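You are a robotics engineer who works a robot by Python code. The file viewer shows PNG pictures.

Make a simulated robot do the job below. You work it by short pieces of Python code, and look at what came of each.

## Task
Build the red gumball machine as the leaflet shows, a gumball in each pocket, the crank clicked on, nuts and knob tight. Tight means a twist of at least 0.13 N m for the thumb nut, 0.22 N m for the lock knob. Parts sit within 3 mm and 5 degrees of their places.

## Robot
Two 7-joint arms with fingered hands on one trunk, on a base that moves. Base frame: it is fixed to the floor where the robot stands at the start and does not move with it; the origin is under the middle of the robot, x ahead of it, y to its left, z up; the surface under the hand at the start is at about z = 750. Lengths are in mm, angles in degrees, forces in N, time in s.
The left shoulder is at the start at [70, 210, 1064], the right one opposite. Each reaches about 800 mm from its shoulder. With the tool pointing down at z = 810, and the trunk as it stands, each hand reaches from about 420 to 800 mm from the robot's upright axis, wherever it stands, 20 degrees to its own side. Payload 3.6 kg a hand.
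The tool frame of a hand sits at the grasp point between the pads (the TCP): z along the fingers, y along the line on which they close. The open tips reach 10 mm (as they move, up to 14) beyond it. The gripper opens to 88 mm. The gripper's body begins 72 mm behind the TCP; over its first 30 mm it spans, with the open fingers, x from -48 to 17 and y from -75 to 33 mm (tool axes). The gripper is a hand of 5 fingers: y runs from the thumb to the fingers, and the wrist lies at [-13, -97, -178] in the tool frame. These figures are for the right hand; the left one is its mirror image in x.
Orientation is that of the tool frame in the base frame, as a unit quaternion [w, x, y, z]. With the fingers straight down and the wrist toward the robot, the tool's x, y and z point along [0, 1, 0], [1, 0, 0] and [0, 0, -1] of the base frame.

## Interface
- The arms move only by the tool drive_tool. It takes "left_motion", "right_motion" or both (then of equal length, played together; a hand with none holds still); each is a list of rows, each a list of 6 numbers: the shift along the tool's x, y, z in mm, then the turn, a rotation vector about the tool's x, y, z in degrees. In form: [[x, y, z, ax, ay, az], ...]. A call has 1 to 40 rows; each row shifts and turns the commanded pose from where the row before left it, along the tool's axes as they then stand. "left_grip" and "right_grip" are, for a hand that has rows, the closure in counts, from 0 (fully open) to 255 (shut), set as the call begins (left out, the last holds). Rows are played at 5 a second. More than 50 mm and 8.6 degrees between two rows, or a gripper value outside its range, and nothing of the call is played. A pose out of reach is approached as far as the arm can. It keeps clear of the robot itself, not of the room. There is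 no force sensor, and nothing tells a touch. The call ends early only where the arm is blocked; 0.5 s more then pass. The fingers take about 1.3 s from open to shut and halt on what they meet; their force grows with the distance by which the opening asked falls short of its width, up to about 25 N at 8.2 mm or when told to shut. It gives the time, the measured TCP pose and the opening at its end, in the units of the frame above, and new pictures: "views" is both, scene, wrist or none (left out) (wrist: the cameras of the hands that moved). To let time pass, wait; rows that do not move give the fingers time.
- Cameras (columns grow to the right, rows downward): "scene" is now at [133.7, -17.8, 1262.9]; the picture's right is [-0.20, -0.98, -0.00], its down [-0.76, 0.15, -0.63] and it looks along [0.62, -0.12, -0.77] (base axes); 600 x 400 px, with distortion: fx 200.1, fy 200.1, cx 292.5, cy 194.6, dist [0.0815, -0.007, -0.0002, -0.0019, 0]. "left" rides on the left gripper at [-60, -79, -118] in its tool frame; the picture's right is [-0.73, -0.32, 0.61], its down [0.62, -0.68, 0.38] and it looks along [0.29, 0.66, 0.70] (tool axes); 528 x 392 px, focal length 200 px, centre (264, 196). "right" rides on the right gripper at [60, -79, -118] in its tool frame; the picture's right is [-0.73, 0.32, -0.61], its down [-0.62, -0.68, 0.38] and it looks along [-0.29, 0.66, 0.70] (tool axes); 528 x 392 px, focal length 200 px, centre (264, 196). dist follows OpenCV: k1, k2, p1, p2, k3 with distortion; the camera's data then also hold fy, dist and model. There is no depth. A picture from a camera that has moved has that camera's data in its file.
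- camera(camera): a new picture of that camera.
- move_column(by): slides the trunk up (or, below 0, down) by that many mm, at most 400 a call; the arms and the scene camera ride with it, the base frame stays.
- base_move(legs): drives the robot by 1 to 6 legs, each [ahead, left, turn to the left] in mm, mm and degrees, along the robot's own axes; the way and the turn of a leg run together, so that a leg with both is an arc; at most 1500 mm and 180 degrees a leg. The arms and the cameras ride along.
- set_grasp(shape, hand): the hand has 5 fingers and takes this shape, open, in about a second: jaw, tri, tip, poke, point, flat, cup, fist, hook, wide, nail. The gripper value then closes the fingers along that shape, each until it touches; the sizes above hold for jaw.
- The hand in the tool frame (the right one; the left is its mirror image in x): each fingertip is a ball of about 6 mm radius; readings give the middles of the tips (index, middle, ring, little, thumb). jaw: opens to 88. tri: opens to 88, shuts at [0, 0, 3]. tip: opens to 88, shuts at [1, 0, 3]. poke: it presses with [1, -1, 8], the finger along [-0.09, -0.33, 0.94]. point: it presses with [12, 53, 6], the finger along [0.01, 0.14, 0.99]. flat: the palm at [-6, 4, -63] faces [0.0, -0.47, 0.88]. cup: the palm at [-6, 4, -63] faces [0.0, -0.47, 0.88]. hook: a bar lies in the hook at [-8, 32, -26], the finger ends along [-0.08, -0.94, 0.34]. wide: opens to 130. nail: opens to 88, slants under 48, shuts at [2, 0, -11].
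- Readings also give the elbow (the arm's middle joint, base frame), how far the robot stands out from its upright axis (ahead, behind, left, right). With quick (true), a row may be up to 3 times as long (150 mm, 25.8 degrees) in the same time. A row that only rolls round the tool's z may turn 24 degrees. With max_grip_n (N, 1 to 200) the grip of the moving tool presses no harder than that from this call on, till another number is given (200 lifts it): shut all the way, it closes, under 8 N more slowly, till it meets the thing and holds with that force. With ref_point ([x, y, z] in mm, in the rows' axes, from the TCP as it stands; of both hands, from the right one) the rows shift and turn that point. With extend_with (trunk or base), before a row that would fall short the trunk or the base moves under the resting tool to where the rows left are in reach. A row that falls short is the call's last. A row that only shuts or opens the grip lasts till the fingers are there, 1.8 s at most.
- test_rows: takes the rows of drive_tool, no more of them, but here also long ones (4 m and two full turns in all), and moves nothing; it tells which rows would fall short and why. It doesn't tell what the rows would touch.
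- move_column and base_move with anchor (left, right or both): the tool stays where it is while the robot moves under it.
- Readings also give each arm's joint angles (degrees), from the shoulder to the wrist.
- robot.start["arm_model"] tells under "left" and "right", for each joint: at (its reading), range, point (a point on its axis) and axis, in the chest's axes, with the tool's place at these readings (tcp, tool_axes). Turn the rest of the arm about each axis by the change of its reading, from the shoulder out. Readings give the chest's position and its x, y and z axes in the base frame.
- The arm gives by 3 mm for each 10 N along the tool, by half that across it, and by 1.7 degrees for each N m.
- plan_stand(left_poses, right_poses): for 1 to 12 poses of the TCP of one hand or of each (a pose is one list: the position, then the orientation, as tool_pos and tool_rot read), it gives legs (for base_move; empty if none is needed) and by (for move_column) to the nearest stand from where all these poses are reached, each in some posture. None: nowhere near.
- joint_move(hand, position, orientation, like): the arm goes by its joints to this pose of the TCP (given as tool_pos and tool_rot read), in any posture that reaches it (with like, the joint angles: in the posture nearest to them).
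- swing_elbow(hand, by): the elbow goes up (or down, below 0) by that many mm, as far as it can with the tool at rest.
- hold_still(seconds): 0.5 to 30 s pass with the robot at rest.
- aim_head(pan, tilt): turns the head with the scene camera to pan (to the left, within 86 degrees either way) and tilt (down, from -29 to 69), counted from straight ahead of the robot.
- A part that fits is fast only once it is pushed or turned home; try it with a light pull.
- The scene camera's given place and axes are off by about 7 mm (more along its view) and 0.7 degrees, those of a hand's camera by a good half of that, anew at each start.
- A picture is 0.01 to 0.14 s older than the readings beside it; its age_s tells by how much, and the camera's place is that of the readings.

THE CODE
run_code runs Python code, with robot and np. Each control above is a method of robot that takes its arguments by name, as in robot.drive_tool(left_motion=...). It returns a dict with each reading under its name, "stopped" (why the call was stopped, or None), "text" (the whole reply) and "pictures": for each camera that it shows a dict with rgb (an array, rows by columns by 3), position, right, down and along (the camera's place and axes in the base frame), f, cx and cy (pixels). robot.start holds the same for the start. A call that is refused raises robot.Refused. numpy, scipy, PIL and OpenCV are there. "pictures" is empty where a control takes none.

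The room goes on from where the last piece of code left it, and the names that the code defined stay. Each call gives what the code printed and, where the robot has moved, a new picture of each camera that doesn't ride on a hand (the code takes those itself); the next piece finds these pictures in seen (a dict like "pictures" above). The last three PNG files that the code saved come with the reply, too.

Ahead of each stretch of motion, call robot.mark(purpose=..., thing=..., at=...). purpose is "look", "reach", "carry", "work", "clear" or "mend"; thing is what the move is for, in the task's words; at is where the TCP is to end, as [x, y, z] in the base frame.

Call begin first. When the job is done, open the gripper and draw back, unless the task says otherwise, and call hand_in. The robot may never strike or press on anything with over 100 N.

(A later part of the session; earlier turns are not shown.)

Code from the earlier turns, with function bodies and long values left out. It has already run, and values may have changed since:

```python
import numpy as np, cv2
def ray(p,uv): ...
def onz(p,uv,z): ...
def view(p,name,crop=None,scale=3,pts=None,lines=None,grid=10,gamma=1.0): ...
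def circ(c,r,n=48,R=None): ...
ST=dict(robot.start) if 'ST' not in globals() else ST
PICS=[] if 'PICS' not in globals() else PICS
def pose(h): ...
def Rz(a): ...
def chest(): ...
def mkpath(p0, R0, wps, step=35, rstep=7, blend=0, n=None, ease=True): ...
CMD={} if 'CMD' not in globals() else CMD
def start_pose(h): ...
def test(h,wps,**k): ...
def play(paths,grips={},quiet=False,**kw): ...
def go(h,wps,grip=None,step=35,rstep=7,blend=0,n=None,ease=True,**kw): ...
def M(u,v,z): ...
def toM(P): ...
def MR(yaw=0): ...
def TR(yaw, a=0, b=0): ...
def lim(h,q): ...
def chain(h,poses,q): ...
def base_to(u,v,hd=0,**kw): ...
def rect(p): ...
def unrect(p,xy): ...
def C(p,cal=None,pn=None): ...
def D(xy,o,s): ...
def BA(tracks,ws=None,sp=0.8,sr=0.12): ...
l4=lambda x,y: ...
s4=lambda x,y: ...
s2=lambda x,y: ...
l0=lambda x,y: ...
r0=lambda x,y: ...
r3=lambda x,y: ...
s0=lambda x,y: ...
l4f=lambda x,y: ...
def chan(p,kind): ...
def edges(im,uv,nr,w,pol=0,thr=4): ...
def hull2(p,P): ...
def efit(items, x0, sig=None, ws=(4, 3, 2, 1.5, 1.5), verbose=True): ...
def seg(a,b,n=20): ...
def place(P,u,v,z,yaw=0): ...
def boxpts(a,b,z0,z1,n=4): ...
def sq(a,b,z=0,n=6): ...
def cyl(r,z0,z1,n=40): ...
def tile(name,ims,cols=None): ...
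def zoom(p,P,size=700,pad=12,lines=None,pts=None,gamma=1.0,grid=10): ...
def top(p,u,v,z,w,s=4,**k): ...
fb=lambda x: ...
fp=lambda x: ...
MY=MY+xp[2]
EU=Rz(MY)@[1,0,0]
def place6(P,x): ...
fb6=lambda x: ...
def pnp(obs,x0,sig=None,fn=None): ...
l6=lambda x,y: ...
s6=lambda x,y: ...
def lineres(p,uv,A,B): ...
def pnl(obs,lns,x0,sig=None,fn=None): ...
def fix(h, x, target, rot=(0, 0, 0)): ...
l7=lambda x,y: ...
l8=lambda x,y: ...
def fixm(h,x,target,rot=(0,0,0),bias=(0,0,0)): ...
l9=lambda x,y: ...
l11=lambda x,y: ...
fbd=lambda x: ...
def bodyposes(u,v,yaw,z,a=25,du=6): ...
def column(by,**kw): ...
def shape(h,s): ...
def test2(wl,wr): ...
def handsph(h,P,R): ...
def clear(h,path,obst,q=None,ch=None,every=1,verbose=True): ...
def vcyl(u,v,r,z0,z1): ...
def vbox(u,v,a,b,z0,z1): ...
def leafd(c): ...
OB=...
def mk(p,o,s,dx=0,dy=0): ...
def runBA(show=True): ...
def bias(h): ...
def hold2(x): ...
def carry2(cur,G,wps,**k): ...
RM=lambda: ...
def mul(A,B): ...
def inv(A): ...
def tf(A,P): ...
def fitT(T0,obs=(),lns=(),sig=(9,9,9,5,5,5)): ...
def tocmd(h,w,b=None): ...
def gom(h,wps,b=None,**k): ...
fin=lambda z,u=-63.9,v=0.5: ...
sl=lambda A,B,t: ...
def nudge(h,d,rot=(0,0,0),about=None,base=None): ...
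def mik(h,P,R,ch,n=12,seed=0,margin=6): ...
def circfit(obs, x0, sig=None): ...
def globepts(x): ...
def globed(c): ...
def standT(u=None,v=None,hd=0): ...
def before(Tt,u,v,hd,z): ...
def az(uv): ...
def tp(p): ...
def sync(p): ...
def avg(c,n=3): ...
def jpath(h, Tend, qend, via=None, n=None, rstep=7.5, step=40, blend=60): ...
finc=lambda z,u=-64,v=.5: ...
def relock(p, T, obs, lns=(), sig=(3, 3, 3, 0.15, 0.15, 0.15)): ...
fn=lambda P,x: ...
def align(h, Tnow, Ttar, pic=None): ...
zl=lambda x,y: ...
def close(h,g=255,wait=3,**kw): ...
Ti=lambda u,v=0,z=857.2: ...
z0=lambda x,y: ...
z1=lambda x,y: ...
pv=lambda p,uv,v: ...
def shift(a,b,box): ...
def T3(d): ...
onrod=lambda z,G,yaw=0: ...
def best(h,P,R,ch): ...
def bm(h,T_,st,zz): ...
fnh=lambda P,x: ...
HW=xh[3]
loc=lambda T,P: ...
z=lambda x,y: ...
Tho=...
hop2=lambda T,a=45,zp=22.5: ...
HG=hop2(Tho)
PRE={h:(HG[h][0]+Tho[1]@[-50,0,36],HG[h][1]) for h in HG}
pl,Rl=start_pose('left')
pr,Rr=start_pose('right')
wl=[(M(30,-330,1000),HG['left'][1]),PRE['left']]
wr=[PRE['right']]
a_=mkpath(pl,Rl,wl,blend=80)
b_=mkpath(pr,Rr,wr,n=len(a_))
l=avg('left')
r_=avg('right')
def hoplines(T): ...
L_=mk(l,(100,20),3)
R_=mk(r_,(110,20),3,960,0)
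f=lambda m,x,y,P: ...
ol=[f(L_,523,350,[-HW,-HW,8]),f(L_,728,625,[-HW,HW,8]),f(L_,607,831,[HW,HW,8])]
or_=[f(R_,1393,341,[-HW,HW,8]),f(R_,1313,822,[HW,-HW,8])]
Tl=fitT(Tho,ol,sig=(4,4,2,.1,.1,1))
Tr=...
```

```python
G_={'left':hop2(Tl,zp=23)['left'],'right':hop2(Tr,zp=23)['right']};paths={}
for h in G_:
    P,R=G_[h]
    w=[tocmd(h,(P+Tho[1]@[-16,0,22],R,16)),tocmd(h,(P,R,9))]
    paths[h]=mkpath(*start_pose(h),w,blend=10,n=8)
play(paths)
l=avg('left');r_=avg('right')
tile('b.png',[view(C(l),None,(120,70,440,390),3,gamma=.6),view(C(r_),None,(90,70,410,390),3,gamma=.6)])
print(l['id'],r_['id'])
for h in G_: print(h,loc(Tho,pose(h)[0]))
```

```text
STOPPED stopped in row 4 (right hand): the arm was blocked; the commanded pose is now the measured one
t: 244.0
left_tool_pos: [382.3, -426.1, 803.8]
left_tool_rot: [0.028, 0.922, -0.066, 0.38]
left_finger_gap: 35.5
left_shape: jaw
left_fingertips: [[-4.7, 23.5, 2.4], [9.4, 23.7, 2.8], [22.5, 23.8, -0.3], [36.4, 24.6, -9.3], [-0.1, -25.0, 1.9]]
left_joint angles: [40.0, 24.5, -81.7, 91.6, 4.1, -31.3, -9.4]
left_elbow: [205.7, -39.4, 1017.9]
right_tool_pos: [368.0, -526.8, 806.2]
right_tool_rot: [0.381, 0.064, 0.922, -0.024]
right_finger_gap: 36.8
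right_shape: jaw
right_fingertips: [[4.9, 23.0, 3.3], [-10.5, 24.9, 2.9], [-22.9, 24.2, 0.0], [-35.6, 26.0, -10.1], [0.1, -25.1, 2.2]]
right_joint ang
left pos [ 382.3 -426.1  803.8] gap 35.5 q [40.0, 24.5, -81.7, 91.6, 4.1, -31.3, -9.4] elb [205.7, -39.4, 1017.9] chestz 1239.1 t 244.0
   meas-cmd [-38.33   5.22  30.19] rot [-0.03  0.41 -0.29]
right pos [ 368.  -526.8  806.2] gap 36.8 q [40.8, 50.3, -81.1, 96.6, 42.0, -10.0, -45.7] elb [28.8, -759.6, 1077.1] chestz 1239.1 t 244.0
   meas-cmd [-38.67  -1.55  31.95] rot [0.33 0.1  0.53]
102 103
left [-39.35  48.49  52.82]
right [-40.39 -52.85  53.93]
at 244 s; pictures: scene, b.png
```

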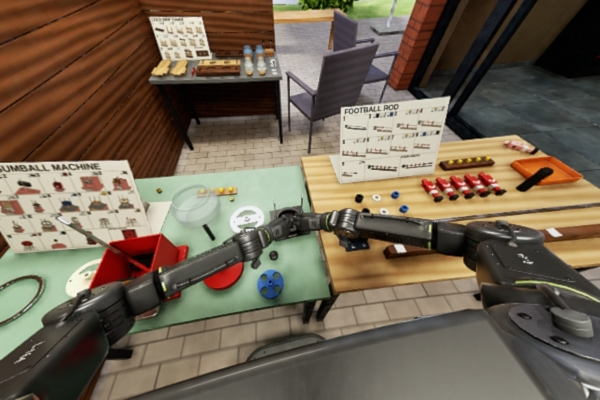

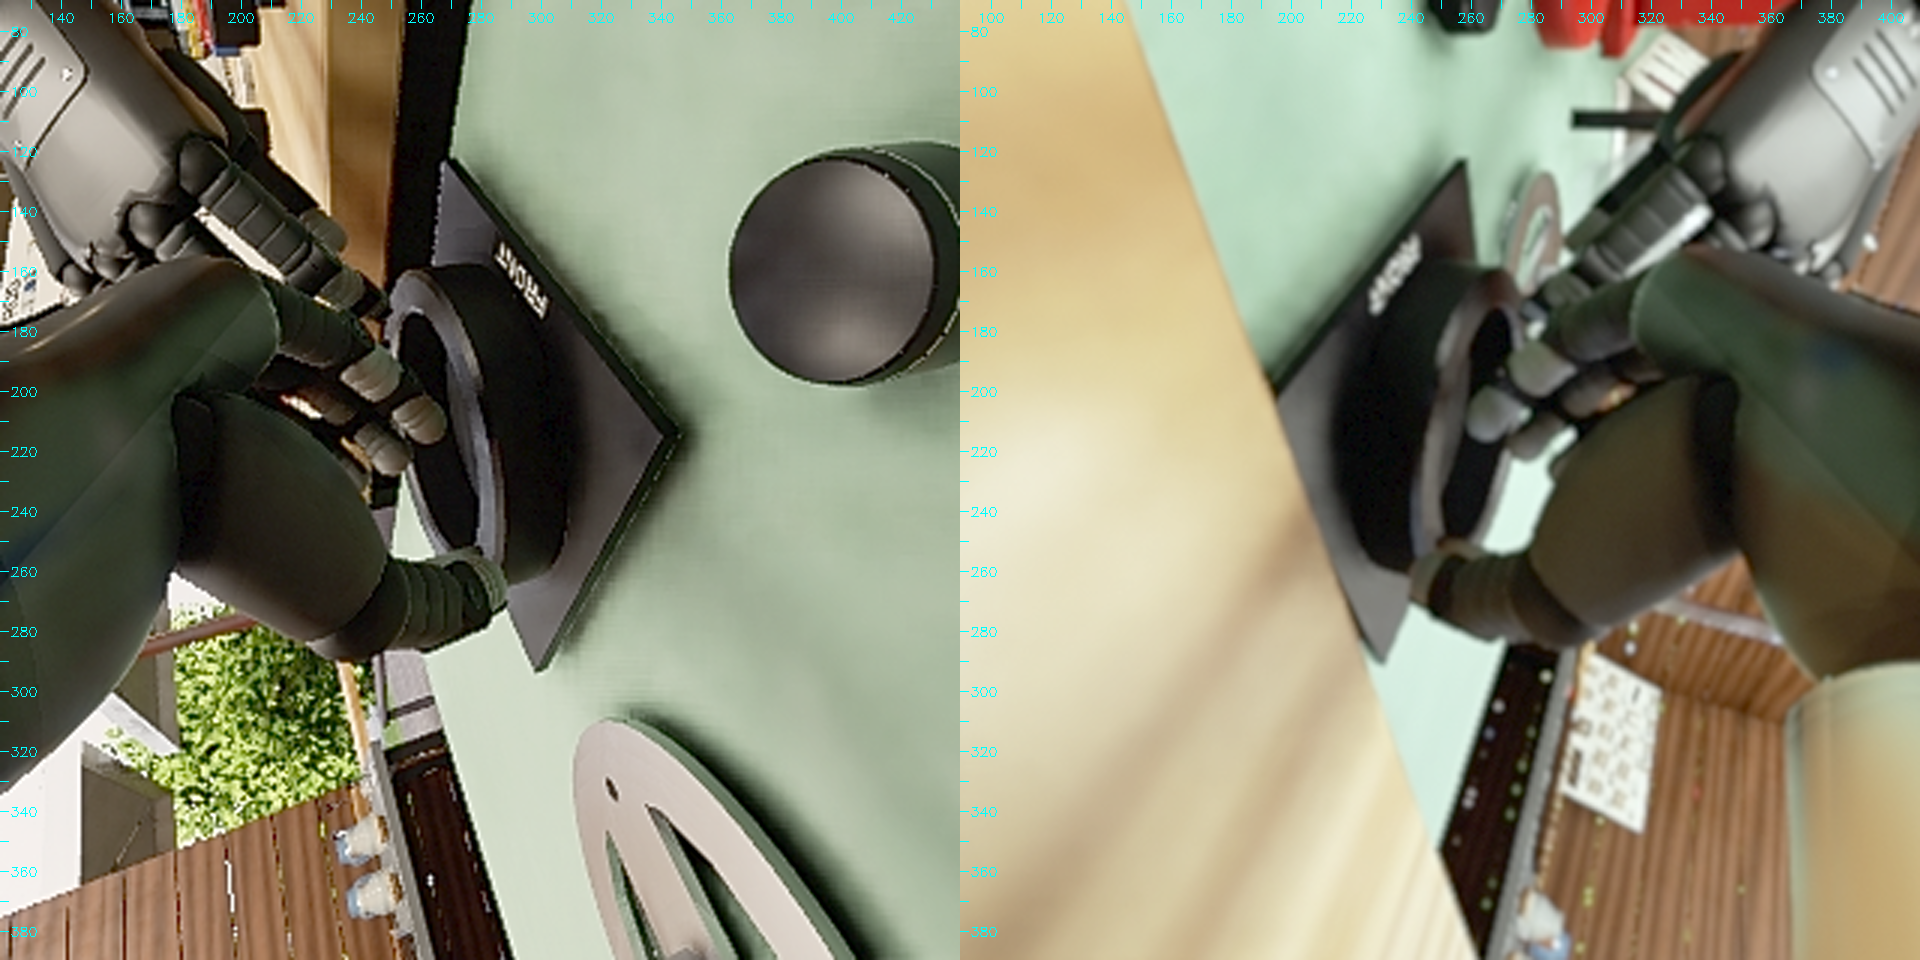

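```python
s=avg('scene',4)
print([(p['id'],p['cam']) for p in PICS[-10:]])
tile('a.png',[view(C(s),None,(290,170,450,290),6),view(C(PICS[97]),None,(380,130,540,250),6)])
tile('b.png',[view(C(l),None,None,1.85,gamma=.6),view(C(r_),None,None,1.85,gamma=.6)])
tile('c.png',[view(C(PICS[100]),None,(100,0,300,150),4.8,gamma=.6),view(C(PICS[101]),None,None,1.85,gamma=.6)])
print(toM(r_['position']),toM(PICS[101]['position']))
```

```text
[(95, 'right'), (96, 'right'), (97, 'scene'), (98, 'left'), (99, 'right'), (100, 'left'), (101, 'right'), (102, 'left'), (103, 'right'), (104, 'scene')]
[ -48.08 -598.3   846.9 ] [ -59.13 -596.92  850.5 ]
at 244 s; pictures: a.png, b.png, c.png
```

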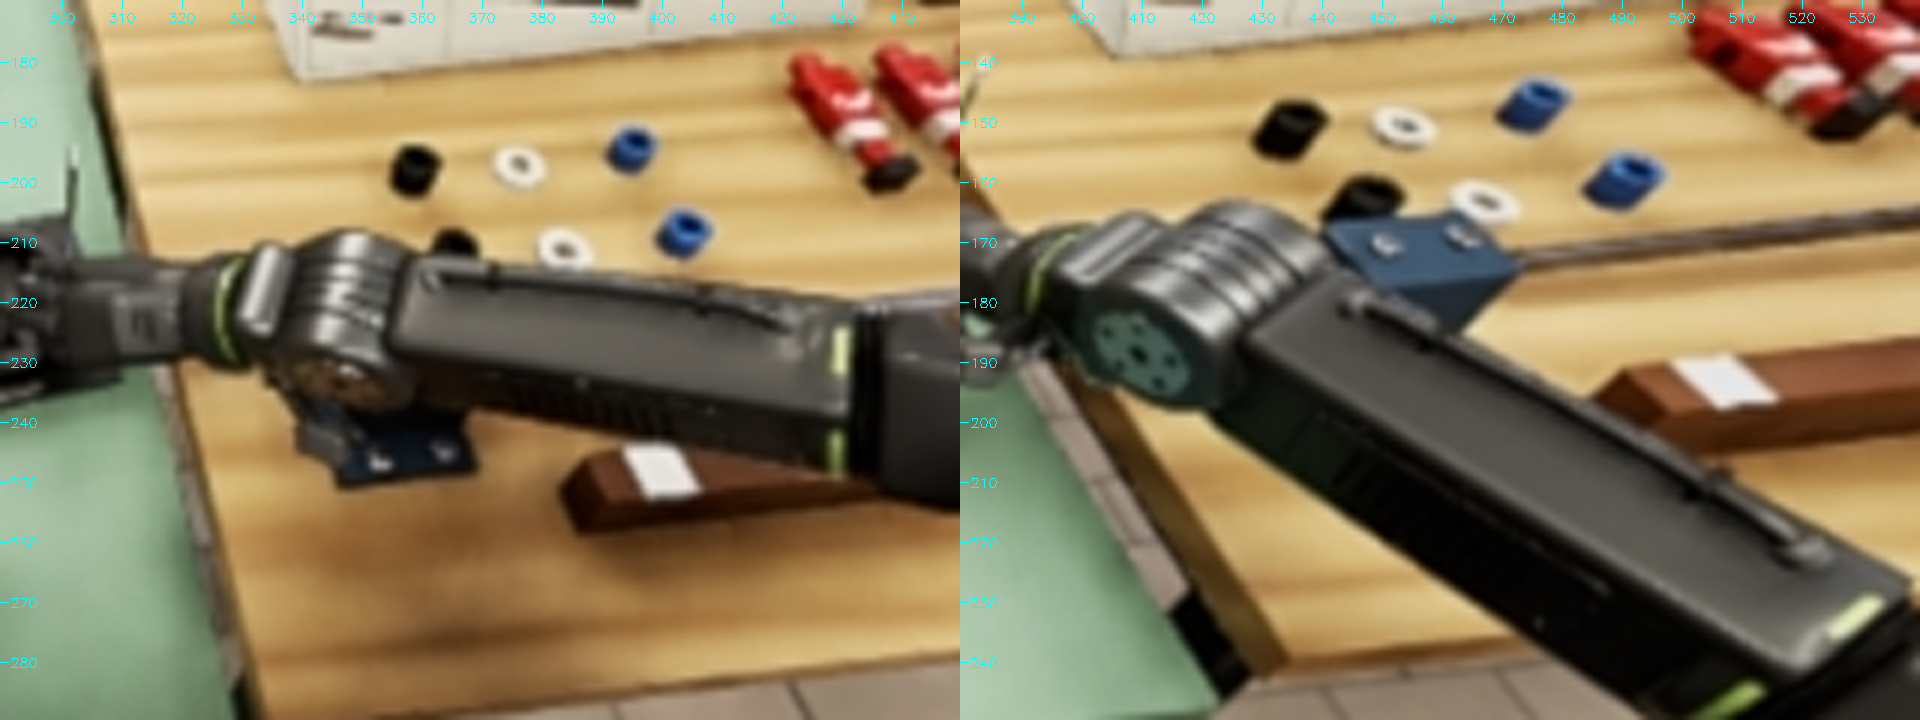

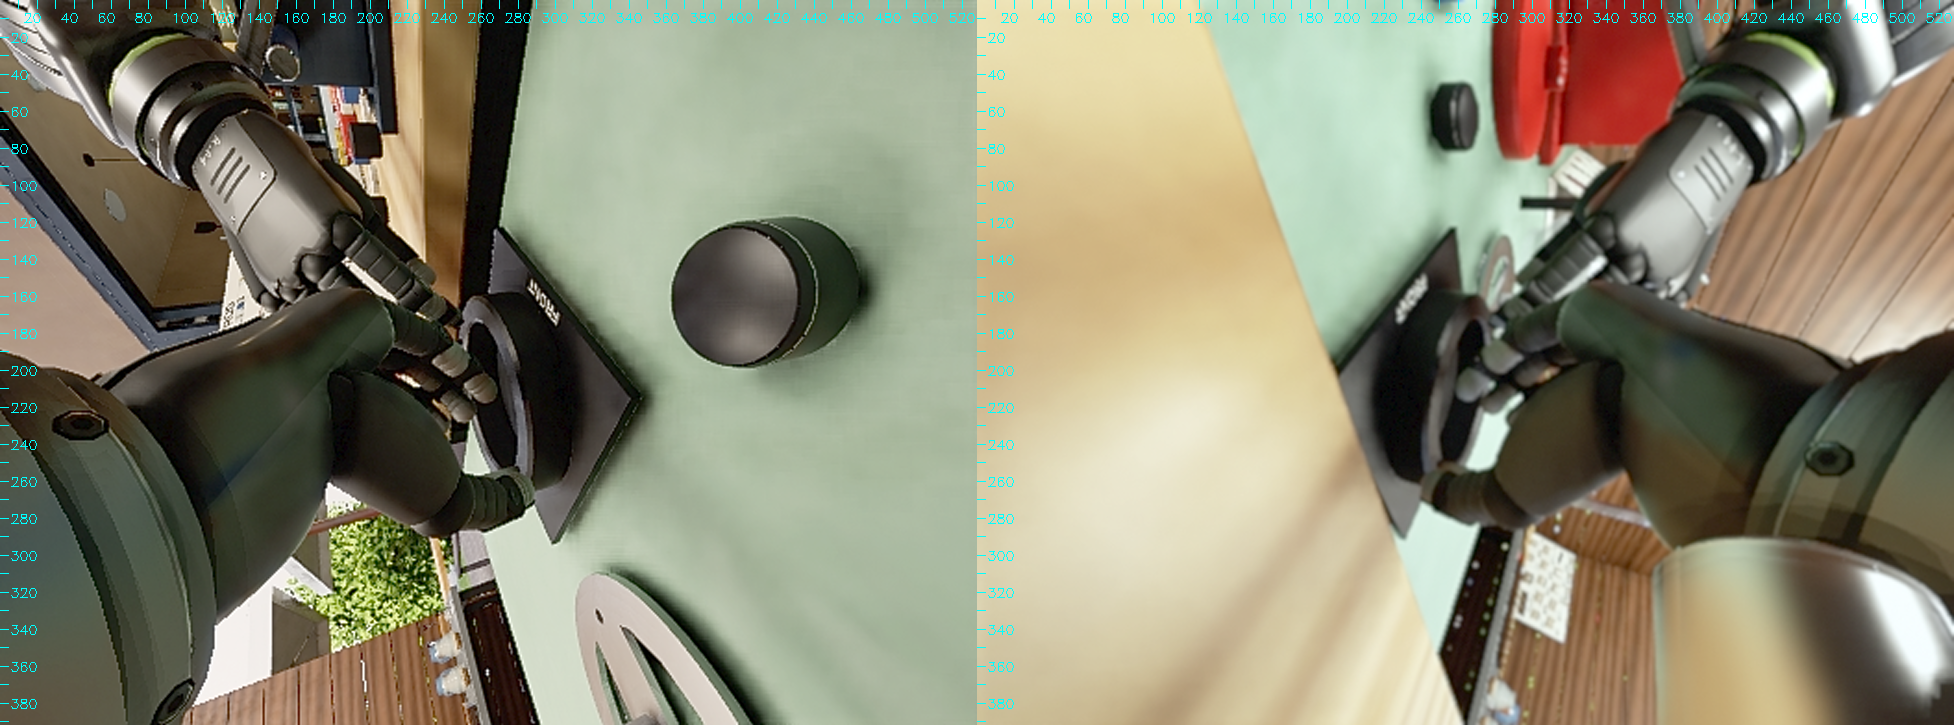

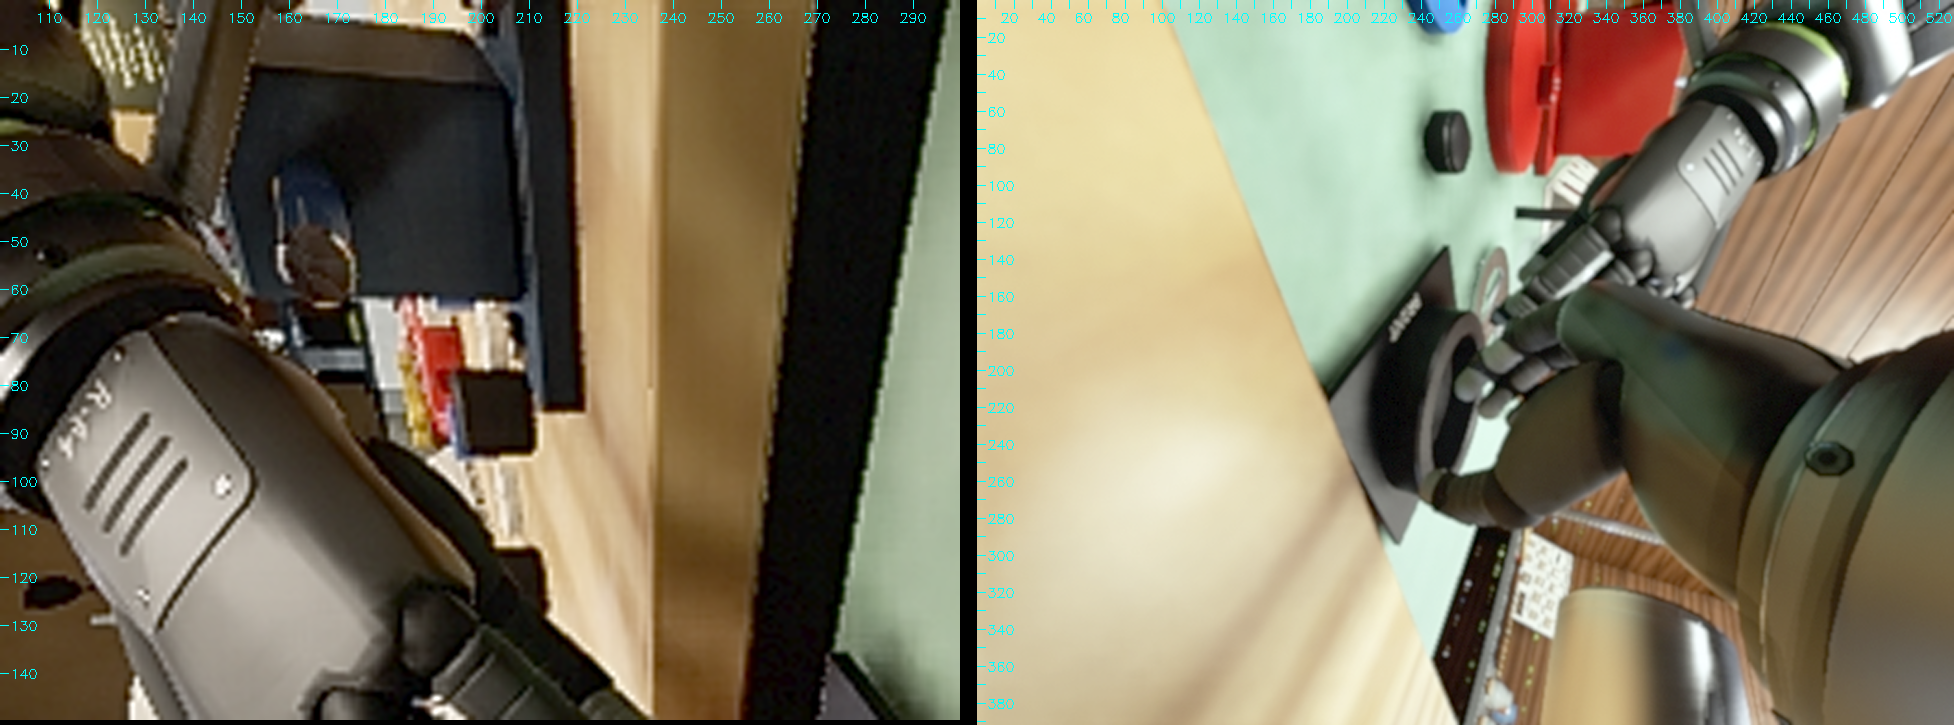

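```python
p100,p101,p102,p103=[C(PICS[i]) for i in (100,101,102,103)]
# stub end face centre; right camera: centre of end circle approximated from the silhouette
d={'stub':[(100,np.array([166.,55])),(102,np.array([153.,33.5])),(101,np.array([362.,326])),(103,np.array([436.,303]))]}
T3(d)
# neighbour table's top edge: planes through the edge seen by left and right cameras
def plane(p,a,b):
    d1=ray(p,np.array(a,float));d2=ray(p,np.array(b,float))
    d1=d1[1] if isinstance(d1,tuple) else d1;d2=d2[1] if isinstance(d2,tuple) else d2
    n=np.cross(d1,d2);n/=np.linalg.norm(n);return n,n@p['position']
pl1=plane(p100,(237.5,5),(236,130));pl2=plane(p101,(103,0),(260,391))
for u in (-100,0,100):
    A=np.array([pl1[0],pl2[0],EU]);b=np.array([pl1[1],pl2[1],EU@M(u,0,0)]);print(toM(np.linalg.solve(A,b)))
d={'blockTL':[(97,D((1325-960,222),(380,130),6)),(100,D((250,295),(100,0),4.8))]}
T3(d)
print(toM(onz(C(PICS[97]),np.array([D((x-960,y),(380,130),6) for x,y in [(1325,222),(1465,212),(1520,265),(1385,285)]]),885)))
```

```text
stub [ -21.34 -583.89  858.85] [ 2.2  1.6  4.3 14.3]
[-100.   -548.14  796.2 ]
[   0.   -554.    796.77]
[ 100.   -559.87  797.33]
blockTL [  -1.   -639.48  877.41] [0.  0.1]
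[[  -7.29 -630.28  885.  ]
 [ -14.66 -694.62  885.  ]
 [ -50.74 -692.42  885.  ]
 [ -49.95 -628.77  885.  ]]
at 244 s; pictures: none, as the robot has not moved
```

```python
OB['stub']=lambda c:np.hypot(np.hypot(c[0]+22,c[2]-859),max(c[1]+582,0))-8 if c[1]>-582 else np.hypot(c[0]+22,c[2]-859)-8
OB['tab2']=lambda c:np.hypot(max(c[1]+554+.06*c[0],0),max(c[2]-797,0))
OB['block']=vbox(-27,-668,56,70,797,885)
def hopR(T,phi,a,zp=23,b=0):
    return (tf(T,Rz(-phi)@[0,-49,zp]),T[1]@Rz(-MY)@TR(90-phi,-a,b))
def hs2(h,P,R,g=18):
    s=1 if h=='right' else -1
    L=[([x,g+6,3],6) for x in (5,-9,-23)]+[([x,g+14,-25],8) for x in (5,-9,-23,-36)]+[([x,26,-55],10) for x in (8,-6,-22,-37)]+[([x,0,-90],20) for x in (-2,-28)]+[([0,-g-6,2],7),([0,-g-20,-35],14),([0,-40,-75],20),([-13,-55,-125],40),([-13,-97,-178],48),([60,-79,-122],22),([35,-80,-135],14)]
    return [(P+R@(np.array(c)*[s,1,1]),r) for c,r in L]
SL=hs2('left',*hop2(Tho,zp=23)['left'])
rodR=lambda c:np.hypot(*(loc(Tho,c)[:2]-[0,-49]))-2.5
for phi in (0,20,25,30,35):
  for a in (45,38,30):
    T=hopR(Tho,phi,a);S=hs2('right',*T)
    o=best('right',*T,chest());m,q,pts=o
    F=[(pts[3]+(pts[5]-pts[3])*t,70-18*t) for t in np.linspace(0,1,9)]
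    print(phi,a,{k:round(min(OB[k](toM(c))-r for c,r in S+F)) for k in('stub','tab2','block','table')},'hands',round(min(np.linalg.norm(c-d)-r-e for c,r in S for d,e in SL)),'rod',round(min(rodR(c)-r for i,(c,r) in enumerate(S) if i!=2 and loc(Tho,c)[2]>30)),'m',round(m),np.round(q))
print('now',{k:round(min(OB[k](toM(c))-r for c,r in hs2('right',*pose('right')))) for k in('stub','tab2','block','table')})
```

```text
0 45 {'stub': -4, 'tab2': -1, 'block': -18, 'table': 11} hands 18 rod 16 m 50 [ 52.  42. -97.  81.  26.  -0. -22.]
0 38 {'stub': 0, 'tab2': 1, 'block': -4, 'table': 12} hands 18 rod 11 m 31 [  67.   39. -116.   80.   58.    4.  -37.]
0 30 {'stub': -3, 'tab2': 2, 'block': 16, 'table': 12} hands 19 rod -2 m 60 [ 51.  40. -87.  77.  99. -21. -88.]
20 45 {'stub': -1, 'tab2': 2, 'block': 8, 'table': 11} hands 10 rod 20 m 53 [ 38.  41. -81.  91. -11. -26.  14.]
20 38 {'stub': 6, 'tab2': 10, 'block': 14, 'table': 12} hands 11 rod 19 m 53 [ 42.  42. -83.  91.   7. -24.   4.]
20 30 {'stub': 8, 'tab2': 10, 'block': 21, 'table': 12} hands 12 rod 14 m 55 [ 47.  42. -86.  89.  28. -23.  -7.]
25 45 {'stub': 8, 'tab2': 10, 'block': 18, 'table': 11} hands 5 rod 20 m 49 [ 38.  40. -83.  93. -14. -32.  20.]
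25 38 {'stub': 11, 'tab2': 14, 'block': 20, 'table': 12} hands 7 rod 18 m 51 [ 41.  41. -83.  92.   1. -30.  12.]
25 30 {'stub': 19, 'tab2': 13, 'block': 25, 'table': 12} hands 10 rod 14 m 53 [ 44.  41. -84.  91.  20. -27.   2.]
30 45 {'stub': 19, 'tab2': 19, 'block': 26, 'table': 11} hands 1 rod 20 m 42 [ 39.  39. -85.  94. -16. -39.  26.]
30 38 {'stub': 19, 'tab2': 18, 'block': 26, 'table': 12} hands 3 rod 17 m 45 [ 40.  40. -83.  94.  -4. -36.  19.]
30 30 {'stub': 22, 'tab2': 17, 'block': 30, 'table': 12} hands 6 rod 15 m 49 [ 43.  40. -83.  92.  13. -32.  11.]
35 45 {'stub': 32, 'tab2': 24, 'block': 35, 'table': 11} hands -3 rod 20 m 35 [ 40.  37. -87.  94. -17. -46.  30.]
35 38 {'stub': 29, 'tab2': 23, 'block': 33, 'table': 12} hands 0 rod 17 m 39 [ 41.  38. -85.  95.  -6. -42.  25.]
35 30 {'stub': 28, 'tab2': 22, 'block': 34, 'table': 12} hands 3 rod 14 m 43 [ 42.  39. -83.  94.   8. -38.  19.]
now {'stub': 1, 'tab2': 16, 'block': 11, 'table': 42}
at 244 s; pictures: none, as the robot has not moved
```

```python
robot.mark(purpose='mend',thing='hopper',at=[float(x) for x in hopR(Tho,29,35)[0]])
GR=hopR(Tr,29,35);GL=hop2(Tl,zp=23)['left'];GL=(GL[0]+Tho[1]@[2,0,0],Rz(-4)@GL[1])
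CMD.clear()
w=[(tf(Tho,[-68,-66,66]),GR[1])]
pa=mkpath(*start_pose('right'),w)
for P,R in pa: print({k:round(min(OB[k](toM(c))-r for c,r in hs2('right',P,R))) for k in('stub','tab2','block')},round(min(np.linalg.norm(c-d)-r-e for c,r in hs2('right',P,R) for d,e in hs2('left',*pose('left')))),round(min(np.linalg.norm(c-d)-r-e for c,r in hs2('right',P,R,44) for d,e in hs2('left',*pose('left')))))
print(test('right',w+[GR]))
```

```text
{'stub': 2, 'tab2': 15, 'block': 13} 22 -4
{'stub': 6, 'tab2': 13, 'block': 22} 23 -2
{'stub': 12, 'tab2': 12, 'block': 32} 26 1
{'stub': 14, 'tab2': 12, 'block': 44} 29 3
{'stub': 16, 'tab2': 13, 'block': 52} 30 7
{'stub': 17, 'tab2': 14, 'block': 54} 31 8
every row is in reach
right fingertips at the last pose, as now bent (base frame): [[399.0, -497.0, 767.0], [410.0, -503.0, 776.0], [417.0, -509.0, 786.0], [422.0, -510.0, 801.0], [373.0, -537.0, 771.0]]
at 244 s; pictures: scene
```

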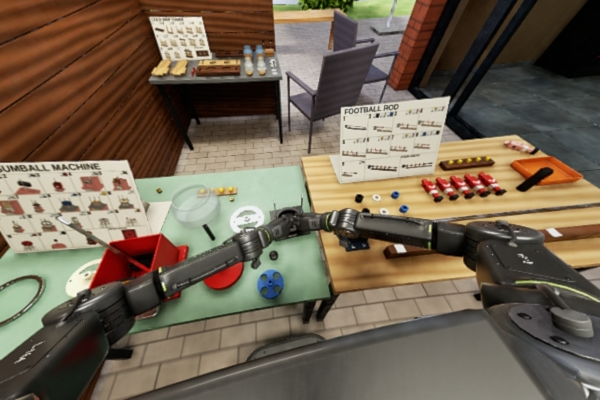

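```python
w=[(tf(Tho,[-68,-64,72]),GR[1])]
P,R=GL
wl=[(P+Tho[1]@[-16,0,22],R,16),(P,R,9)]
play({'left':mkpath(*start_pose('left'),wl,blend=10,n=8),'right':mkpath(*start_pose('right'),w,n=8)})
shape('right','tri')
f_=Tho[1]@Rz(-29)@[1,0,0]
go('right',[(GR[0]-25*f_+[0,0,36],GR[1])],grip=165,n=7)
l=avg('left');r_=avg('right')
tile('b.png',[view(C(l),None,(120,70,440,390),3,gamma=.6,lines=hoplines(Tho)[:1]),view(C(r_),None,(90,70,410,390),3,gamma=.6,lines=hoplines(Tho)[:1])])
print(l['id'],r_['id'],ST['right_fingertips'])
for h in G_: print(h,loc(Tho,pose(h)[0]))
```

```text
left pos [ 420.2 -432.8  775.5] gap 36.3 q [45.6, 20.4, -87.2, 76.2, 12.1, -17.7, -13.6] elb [221.6, -66.5, 1031.2] chestz 1239.1 t 246.1
   meas-cmd [-0.64 -0.91  1.57] rot [-0.13  0.21 -0.05]
right pos [ 341.1 -533.1  822.7] gap 36.4 q [14.5, 42.1, -47.8, 110.8, 13.1, -43.6, -15.1] elb [-32.5, -724.2, 1009.7] chestz 1239.1 t 246.1
   meas-cmd [ 3.82  1.13 -1.38] rot [-0.02 -0.09  0.28]
right tri [[6.4, 49.5, 3.2], [-6.8, 48.9, 3.4], [-21.0, -5.7, -43.5], [-31.2, -6.6, -47.6], [0.2, -50.8, 1.1]] 82.1
right pos [ 366.3 -502.4  808.4] gap 30.4 q [17.6, 34.4, -49.9, 103.8, 10.7, -44.1, -16.2] elb [-7.1, -689.8, 991.7] chestz 1239.1 t 249.0
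   meas-cmd [ 1.9   0.27 -0.98] rot [ 0.05 -0.23  0.32]
105 106 [[7.3, 21.3, 2.9], [-6.8, 19.8, 3.5], [-21.0, -6.5, -45.7], [-30.6, -7.4, -52.4], [0.4, -22.4, 3.4]]
left [ 1.29 49.17 22.3 ]
right [-45.03 -26.42  55.59]
at 249 s; pictures: scene, b.png
```

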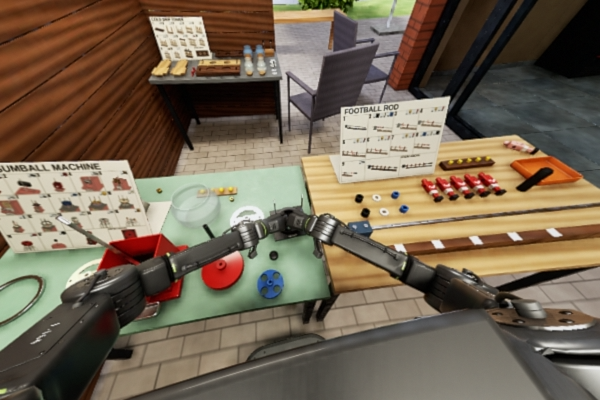

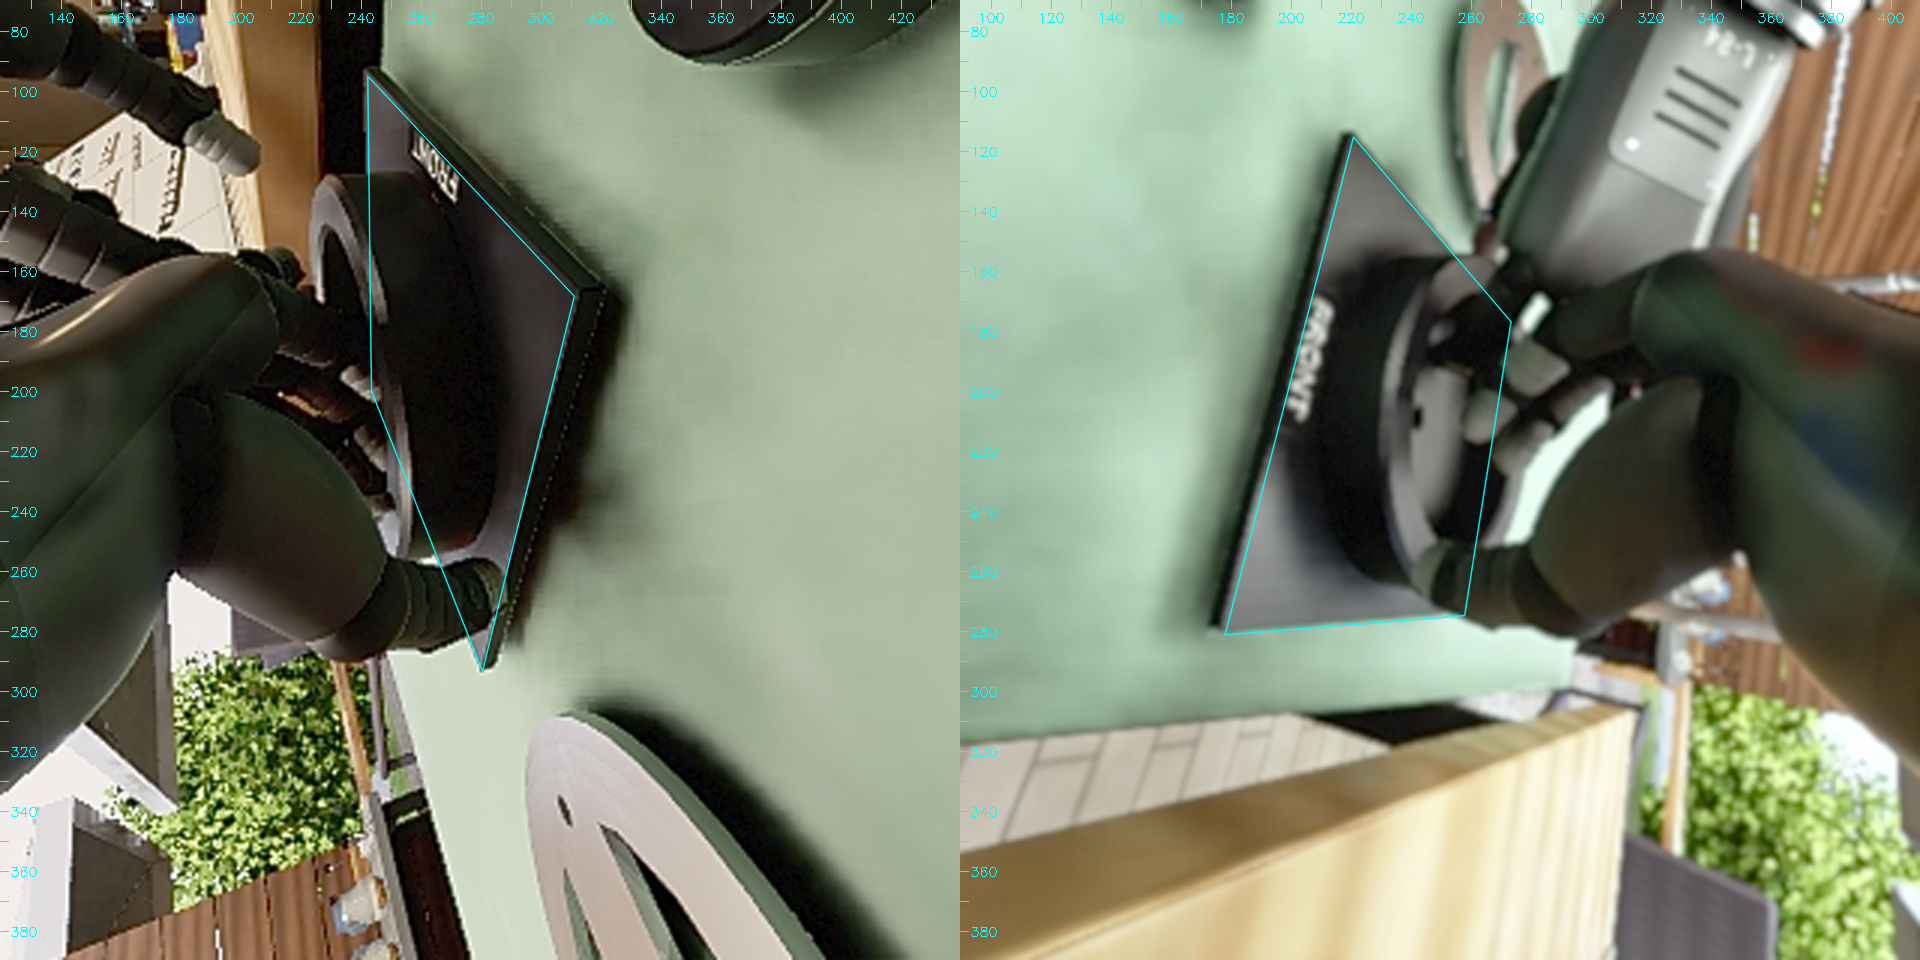

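```python
L_=mk(l,(120,70),3);R_=mk(r_,(90,70),3,960,0)
fo=lambda m,x,y,P:(PICS[m(x,y)[0]],m(x,y)[1],P)
Tl=fitT(Tho,[fo(L_,367,70,[-HW,-HW,8]),fo(L_,581,290,[-HW,HW,8]),fo(L_,483,668,[HW,HW,8])],sig=(4,4,2,.1,.1,1))
Tr=fitT(Tho,[fo(R_,1352,132,[-HW,HW,8]),fo(R_,1223,628,[-HW,-HW,8])],[(r_,R_(1440,612)[1],[-HW,-HW,8],[HW,-HW,8]),(r_,R_(1440,243)[1],[-HW,HW,8],[HW,HW,8])],sig=(4,4,2,.1,.1,1))
print(loc(Tl,pose('left')[0]),loc(Tr,pose('right')[0]))
GR=hopR(Tr,29,35,zp=22)
print(loc(Tr,GR[0]))
gom('right',[(GR[0]-10*f_+[0,0,18],GR[1],12),(GR[0],GR[1],8)],blend=8)
l=avg('left');r_=avg('right')
tile('b.png',[view(C(l),None,(120,70,440,390),3,gamma=.6,lines=hoplines(Tl)[:1]),view(C(r_),None,(90,70,410,390),3,gamma=.6,lines=hoplines(Tr)[:1])])
print(l['id'],r_['id'],ST['right_fingertips'],ST['left_fingertips'])
print(loc(Tl,pose('left')[0]),loc(Tr,pose('right')[0]))
```

```text
pnl [-1.74  0.31 -0.34 -0.01 -0.01 -0.24] sd [0.38 0.42 0.31 0.05 0.05 0.15] 
 res [ 0.57 -0.17 -0.45  0.01  0.22  0.22]
pnl [-0.15  1.25 -0.99 -0.    0.01  0.02] sd [0.44 0.26 0.4  0.05 0.05 0.22] 
 res [-0.36  0.44 -0.1  -0.05 -0.35  1.11]
[ 2.81 48.79 22.65] [-44.95 -27.67  56.57]
[-23.76 -42.86  22.  ]
right pos [ 387.3 -520.6  774.6] gap 32.2 q [19.6, 32.6, -50.6, 93.3, 12.5, -36.4, -18.1] elb [3.4, -681.4, 994.1] chestz 1239.1 t 251.1
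   meas-cmd [ 3.99  0.03 -0.21] rot [ 0.41 -0.46 -0.64]
107 108 [[7.3, 21.3, 2.9], [-8.6, 23.8, 3.3], [-21.0, -6.5, -45.7], [-30.6, -7.4, -52.4], [0.4, -22.4, 3.4]] [[-4.7, 23.5, 2.4], [8.9, 21.5, 3.2], [23.3, 24.3, -0.4], [36.4, 24.6, -9.3], [-0.1, -25.0, 1.9]]
[ 0.95 47.89 22.12] [-21.15 -43.41  24.41]
at 251 s; pictures: scene, b.png
```

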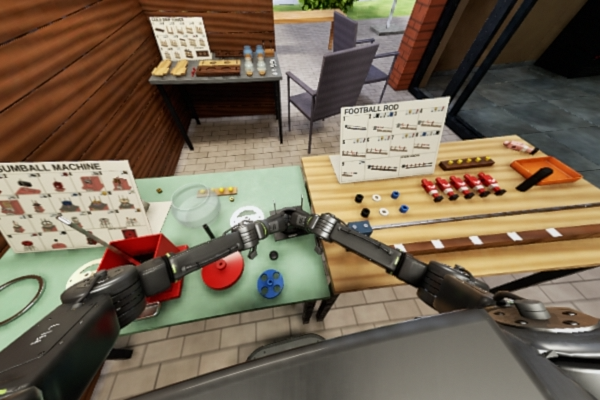

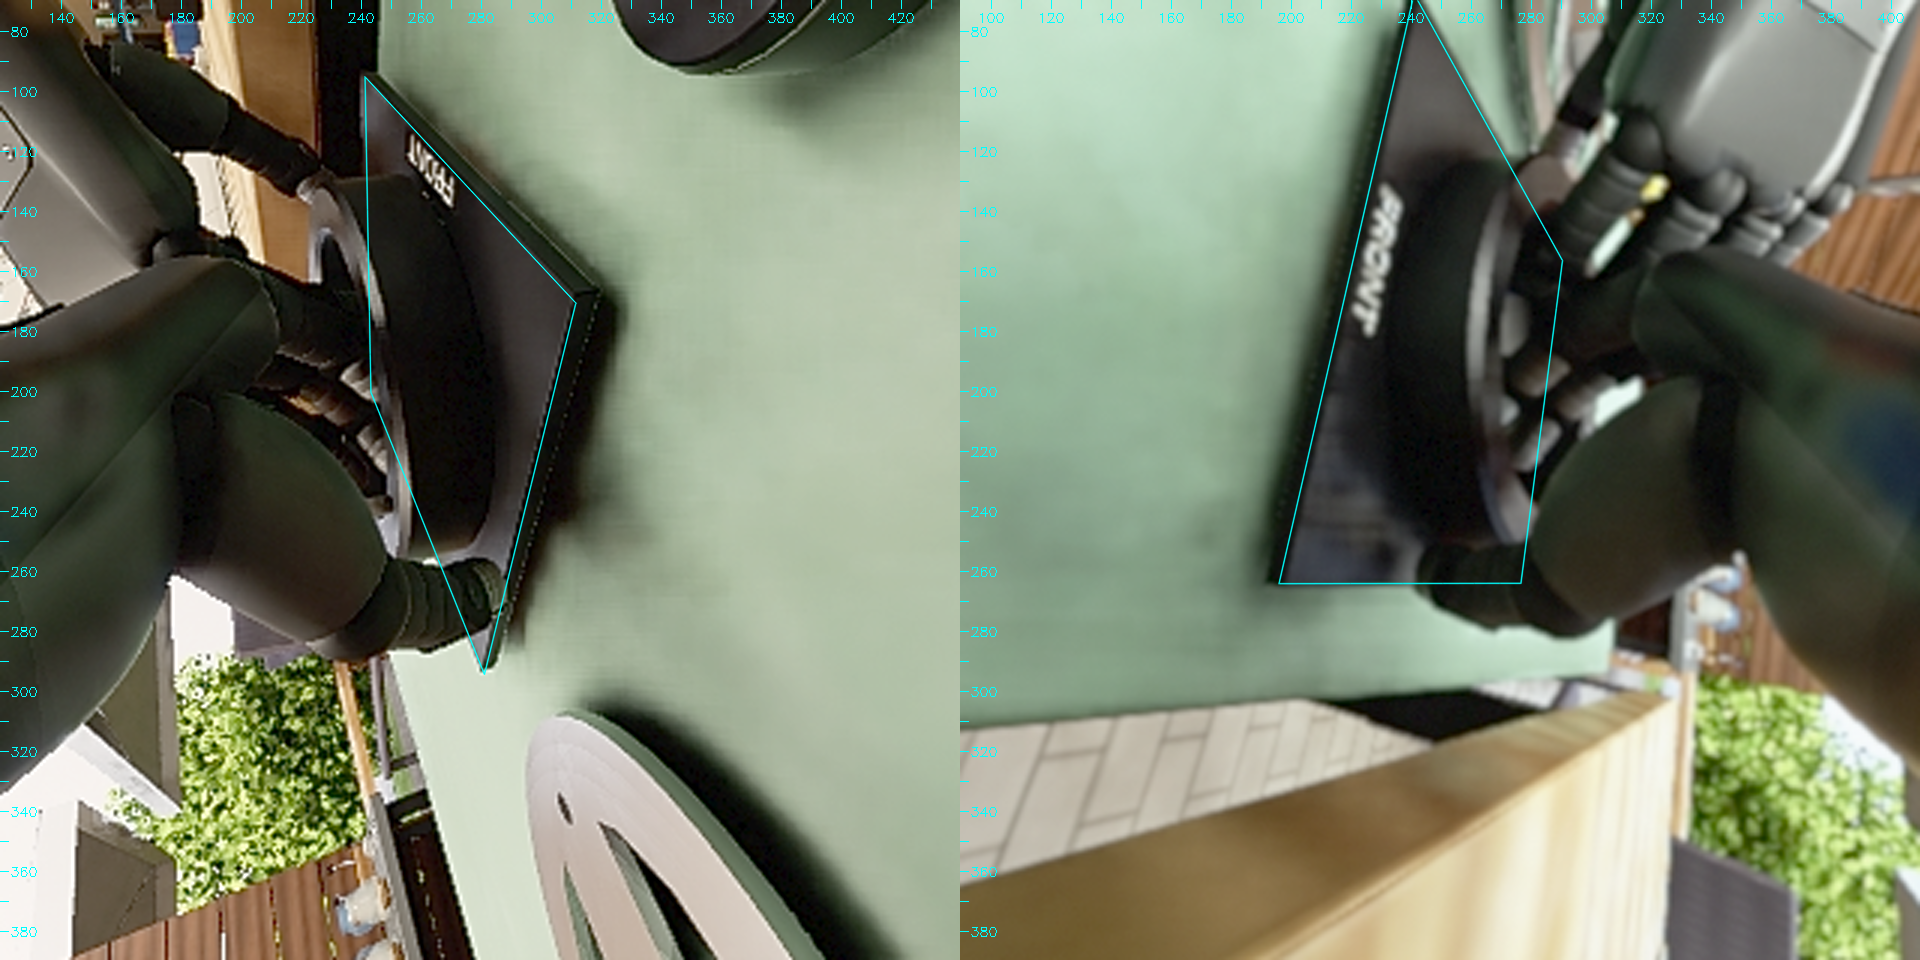

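```python
if 'left' not in CMD: print('no left cmd')
play({h:[start_pose(h)] for h in('left','right')},{'left':255,'right':255},quiet=True)
play({h:[start_pose(h)]*3 for h in('left','right')})
l=avg('left');r_=avg('right')
print(l['id'],r_['id'],ST['right_fingertips'],ST['left_fingertips'])
print(loc(Tl,pose('left')[0]),loc(Tr,pose('right')[0]))
tile('b.png',[view(C(l),None,(120,50,440,370),3,gamma=.6,lines=hoplines(Tl)[:1]),view(C(r_),None,(90,50,410,370),3,gamma=.6,lines=hoplines(Tr)[:1])])
```

```text
left pos [ 419.5 -431.9  775.4] gap 4.3 q [45.8, 20.4, -87.4, 76.2, 12.1, -17.5, -13.7] elb [223.6, -66.9, 1030.0] chestz 1239.6 t 253.9
   meas-cmd [-1.34 -0.01  1.47] rot [-0.06  0.05 -0.27]
right pos [ 387.3 -519.6  775.7] gap 6.4 q [19.7, 32.4, -50.9, 93.3, 12.2, -36.7, -18.4] elb [5.8, -683.2, 988.8] chestz 1239.6 t 253.9
   meas-cmd [3.99 1.03 0.89] rot [-0.09 -0.37 -0.17]
109 110 [[8.1, 4.0, 2.2], [-6.8, 5.9, 3.3], [-21.5, -5.2, -53.6], [-31.6, -5.8, -58.3], [0.0, -16.8, 1.5]] [[-4.4, 7.8, 3.3], [8.8, 9.4, 3.7], [23.7, 6.3, 0.2], [36.0, 2.9, -9.3], [0.6, -11.8, 1.3]]
[ 1.32 46.59 24.02] [-21.01 -42.2   24.78]
at 254 s; pictures: scene, b.png
```

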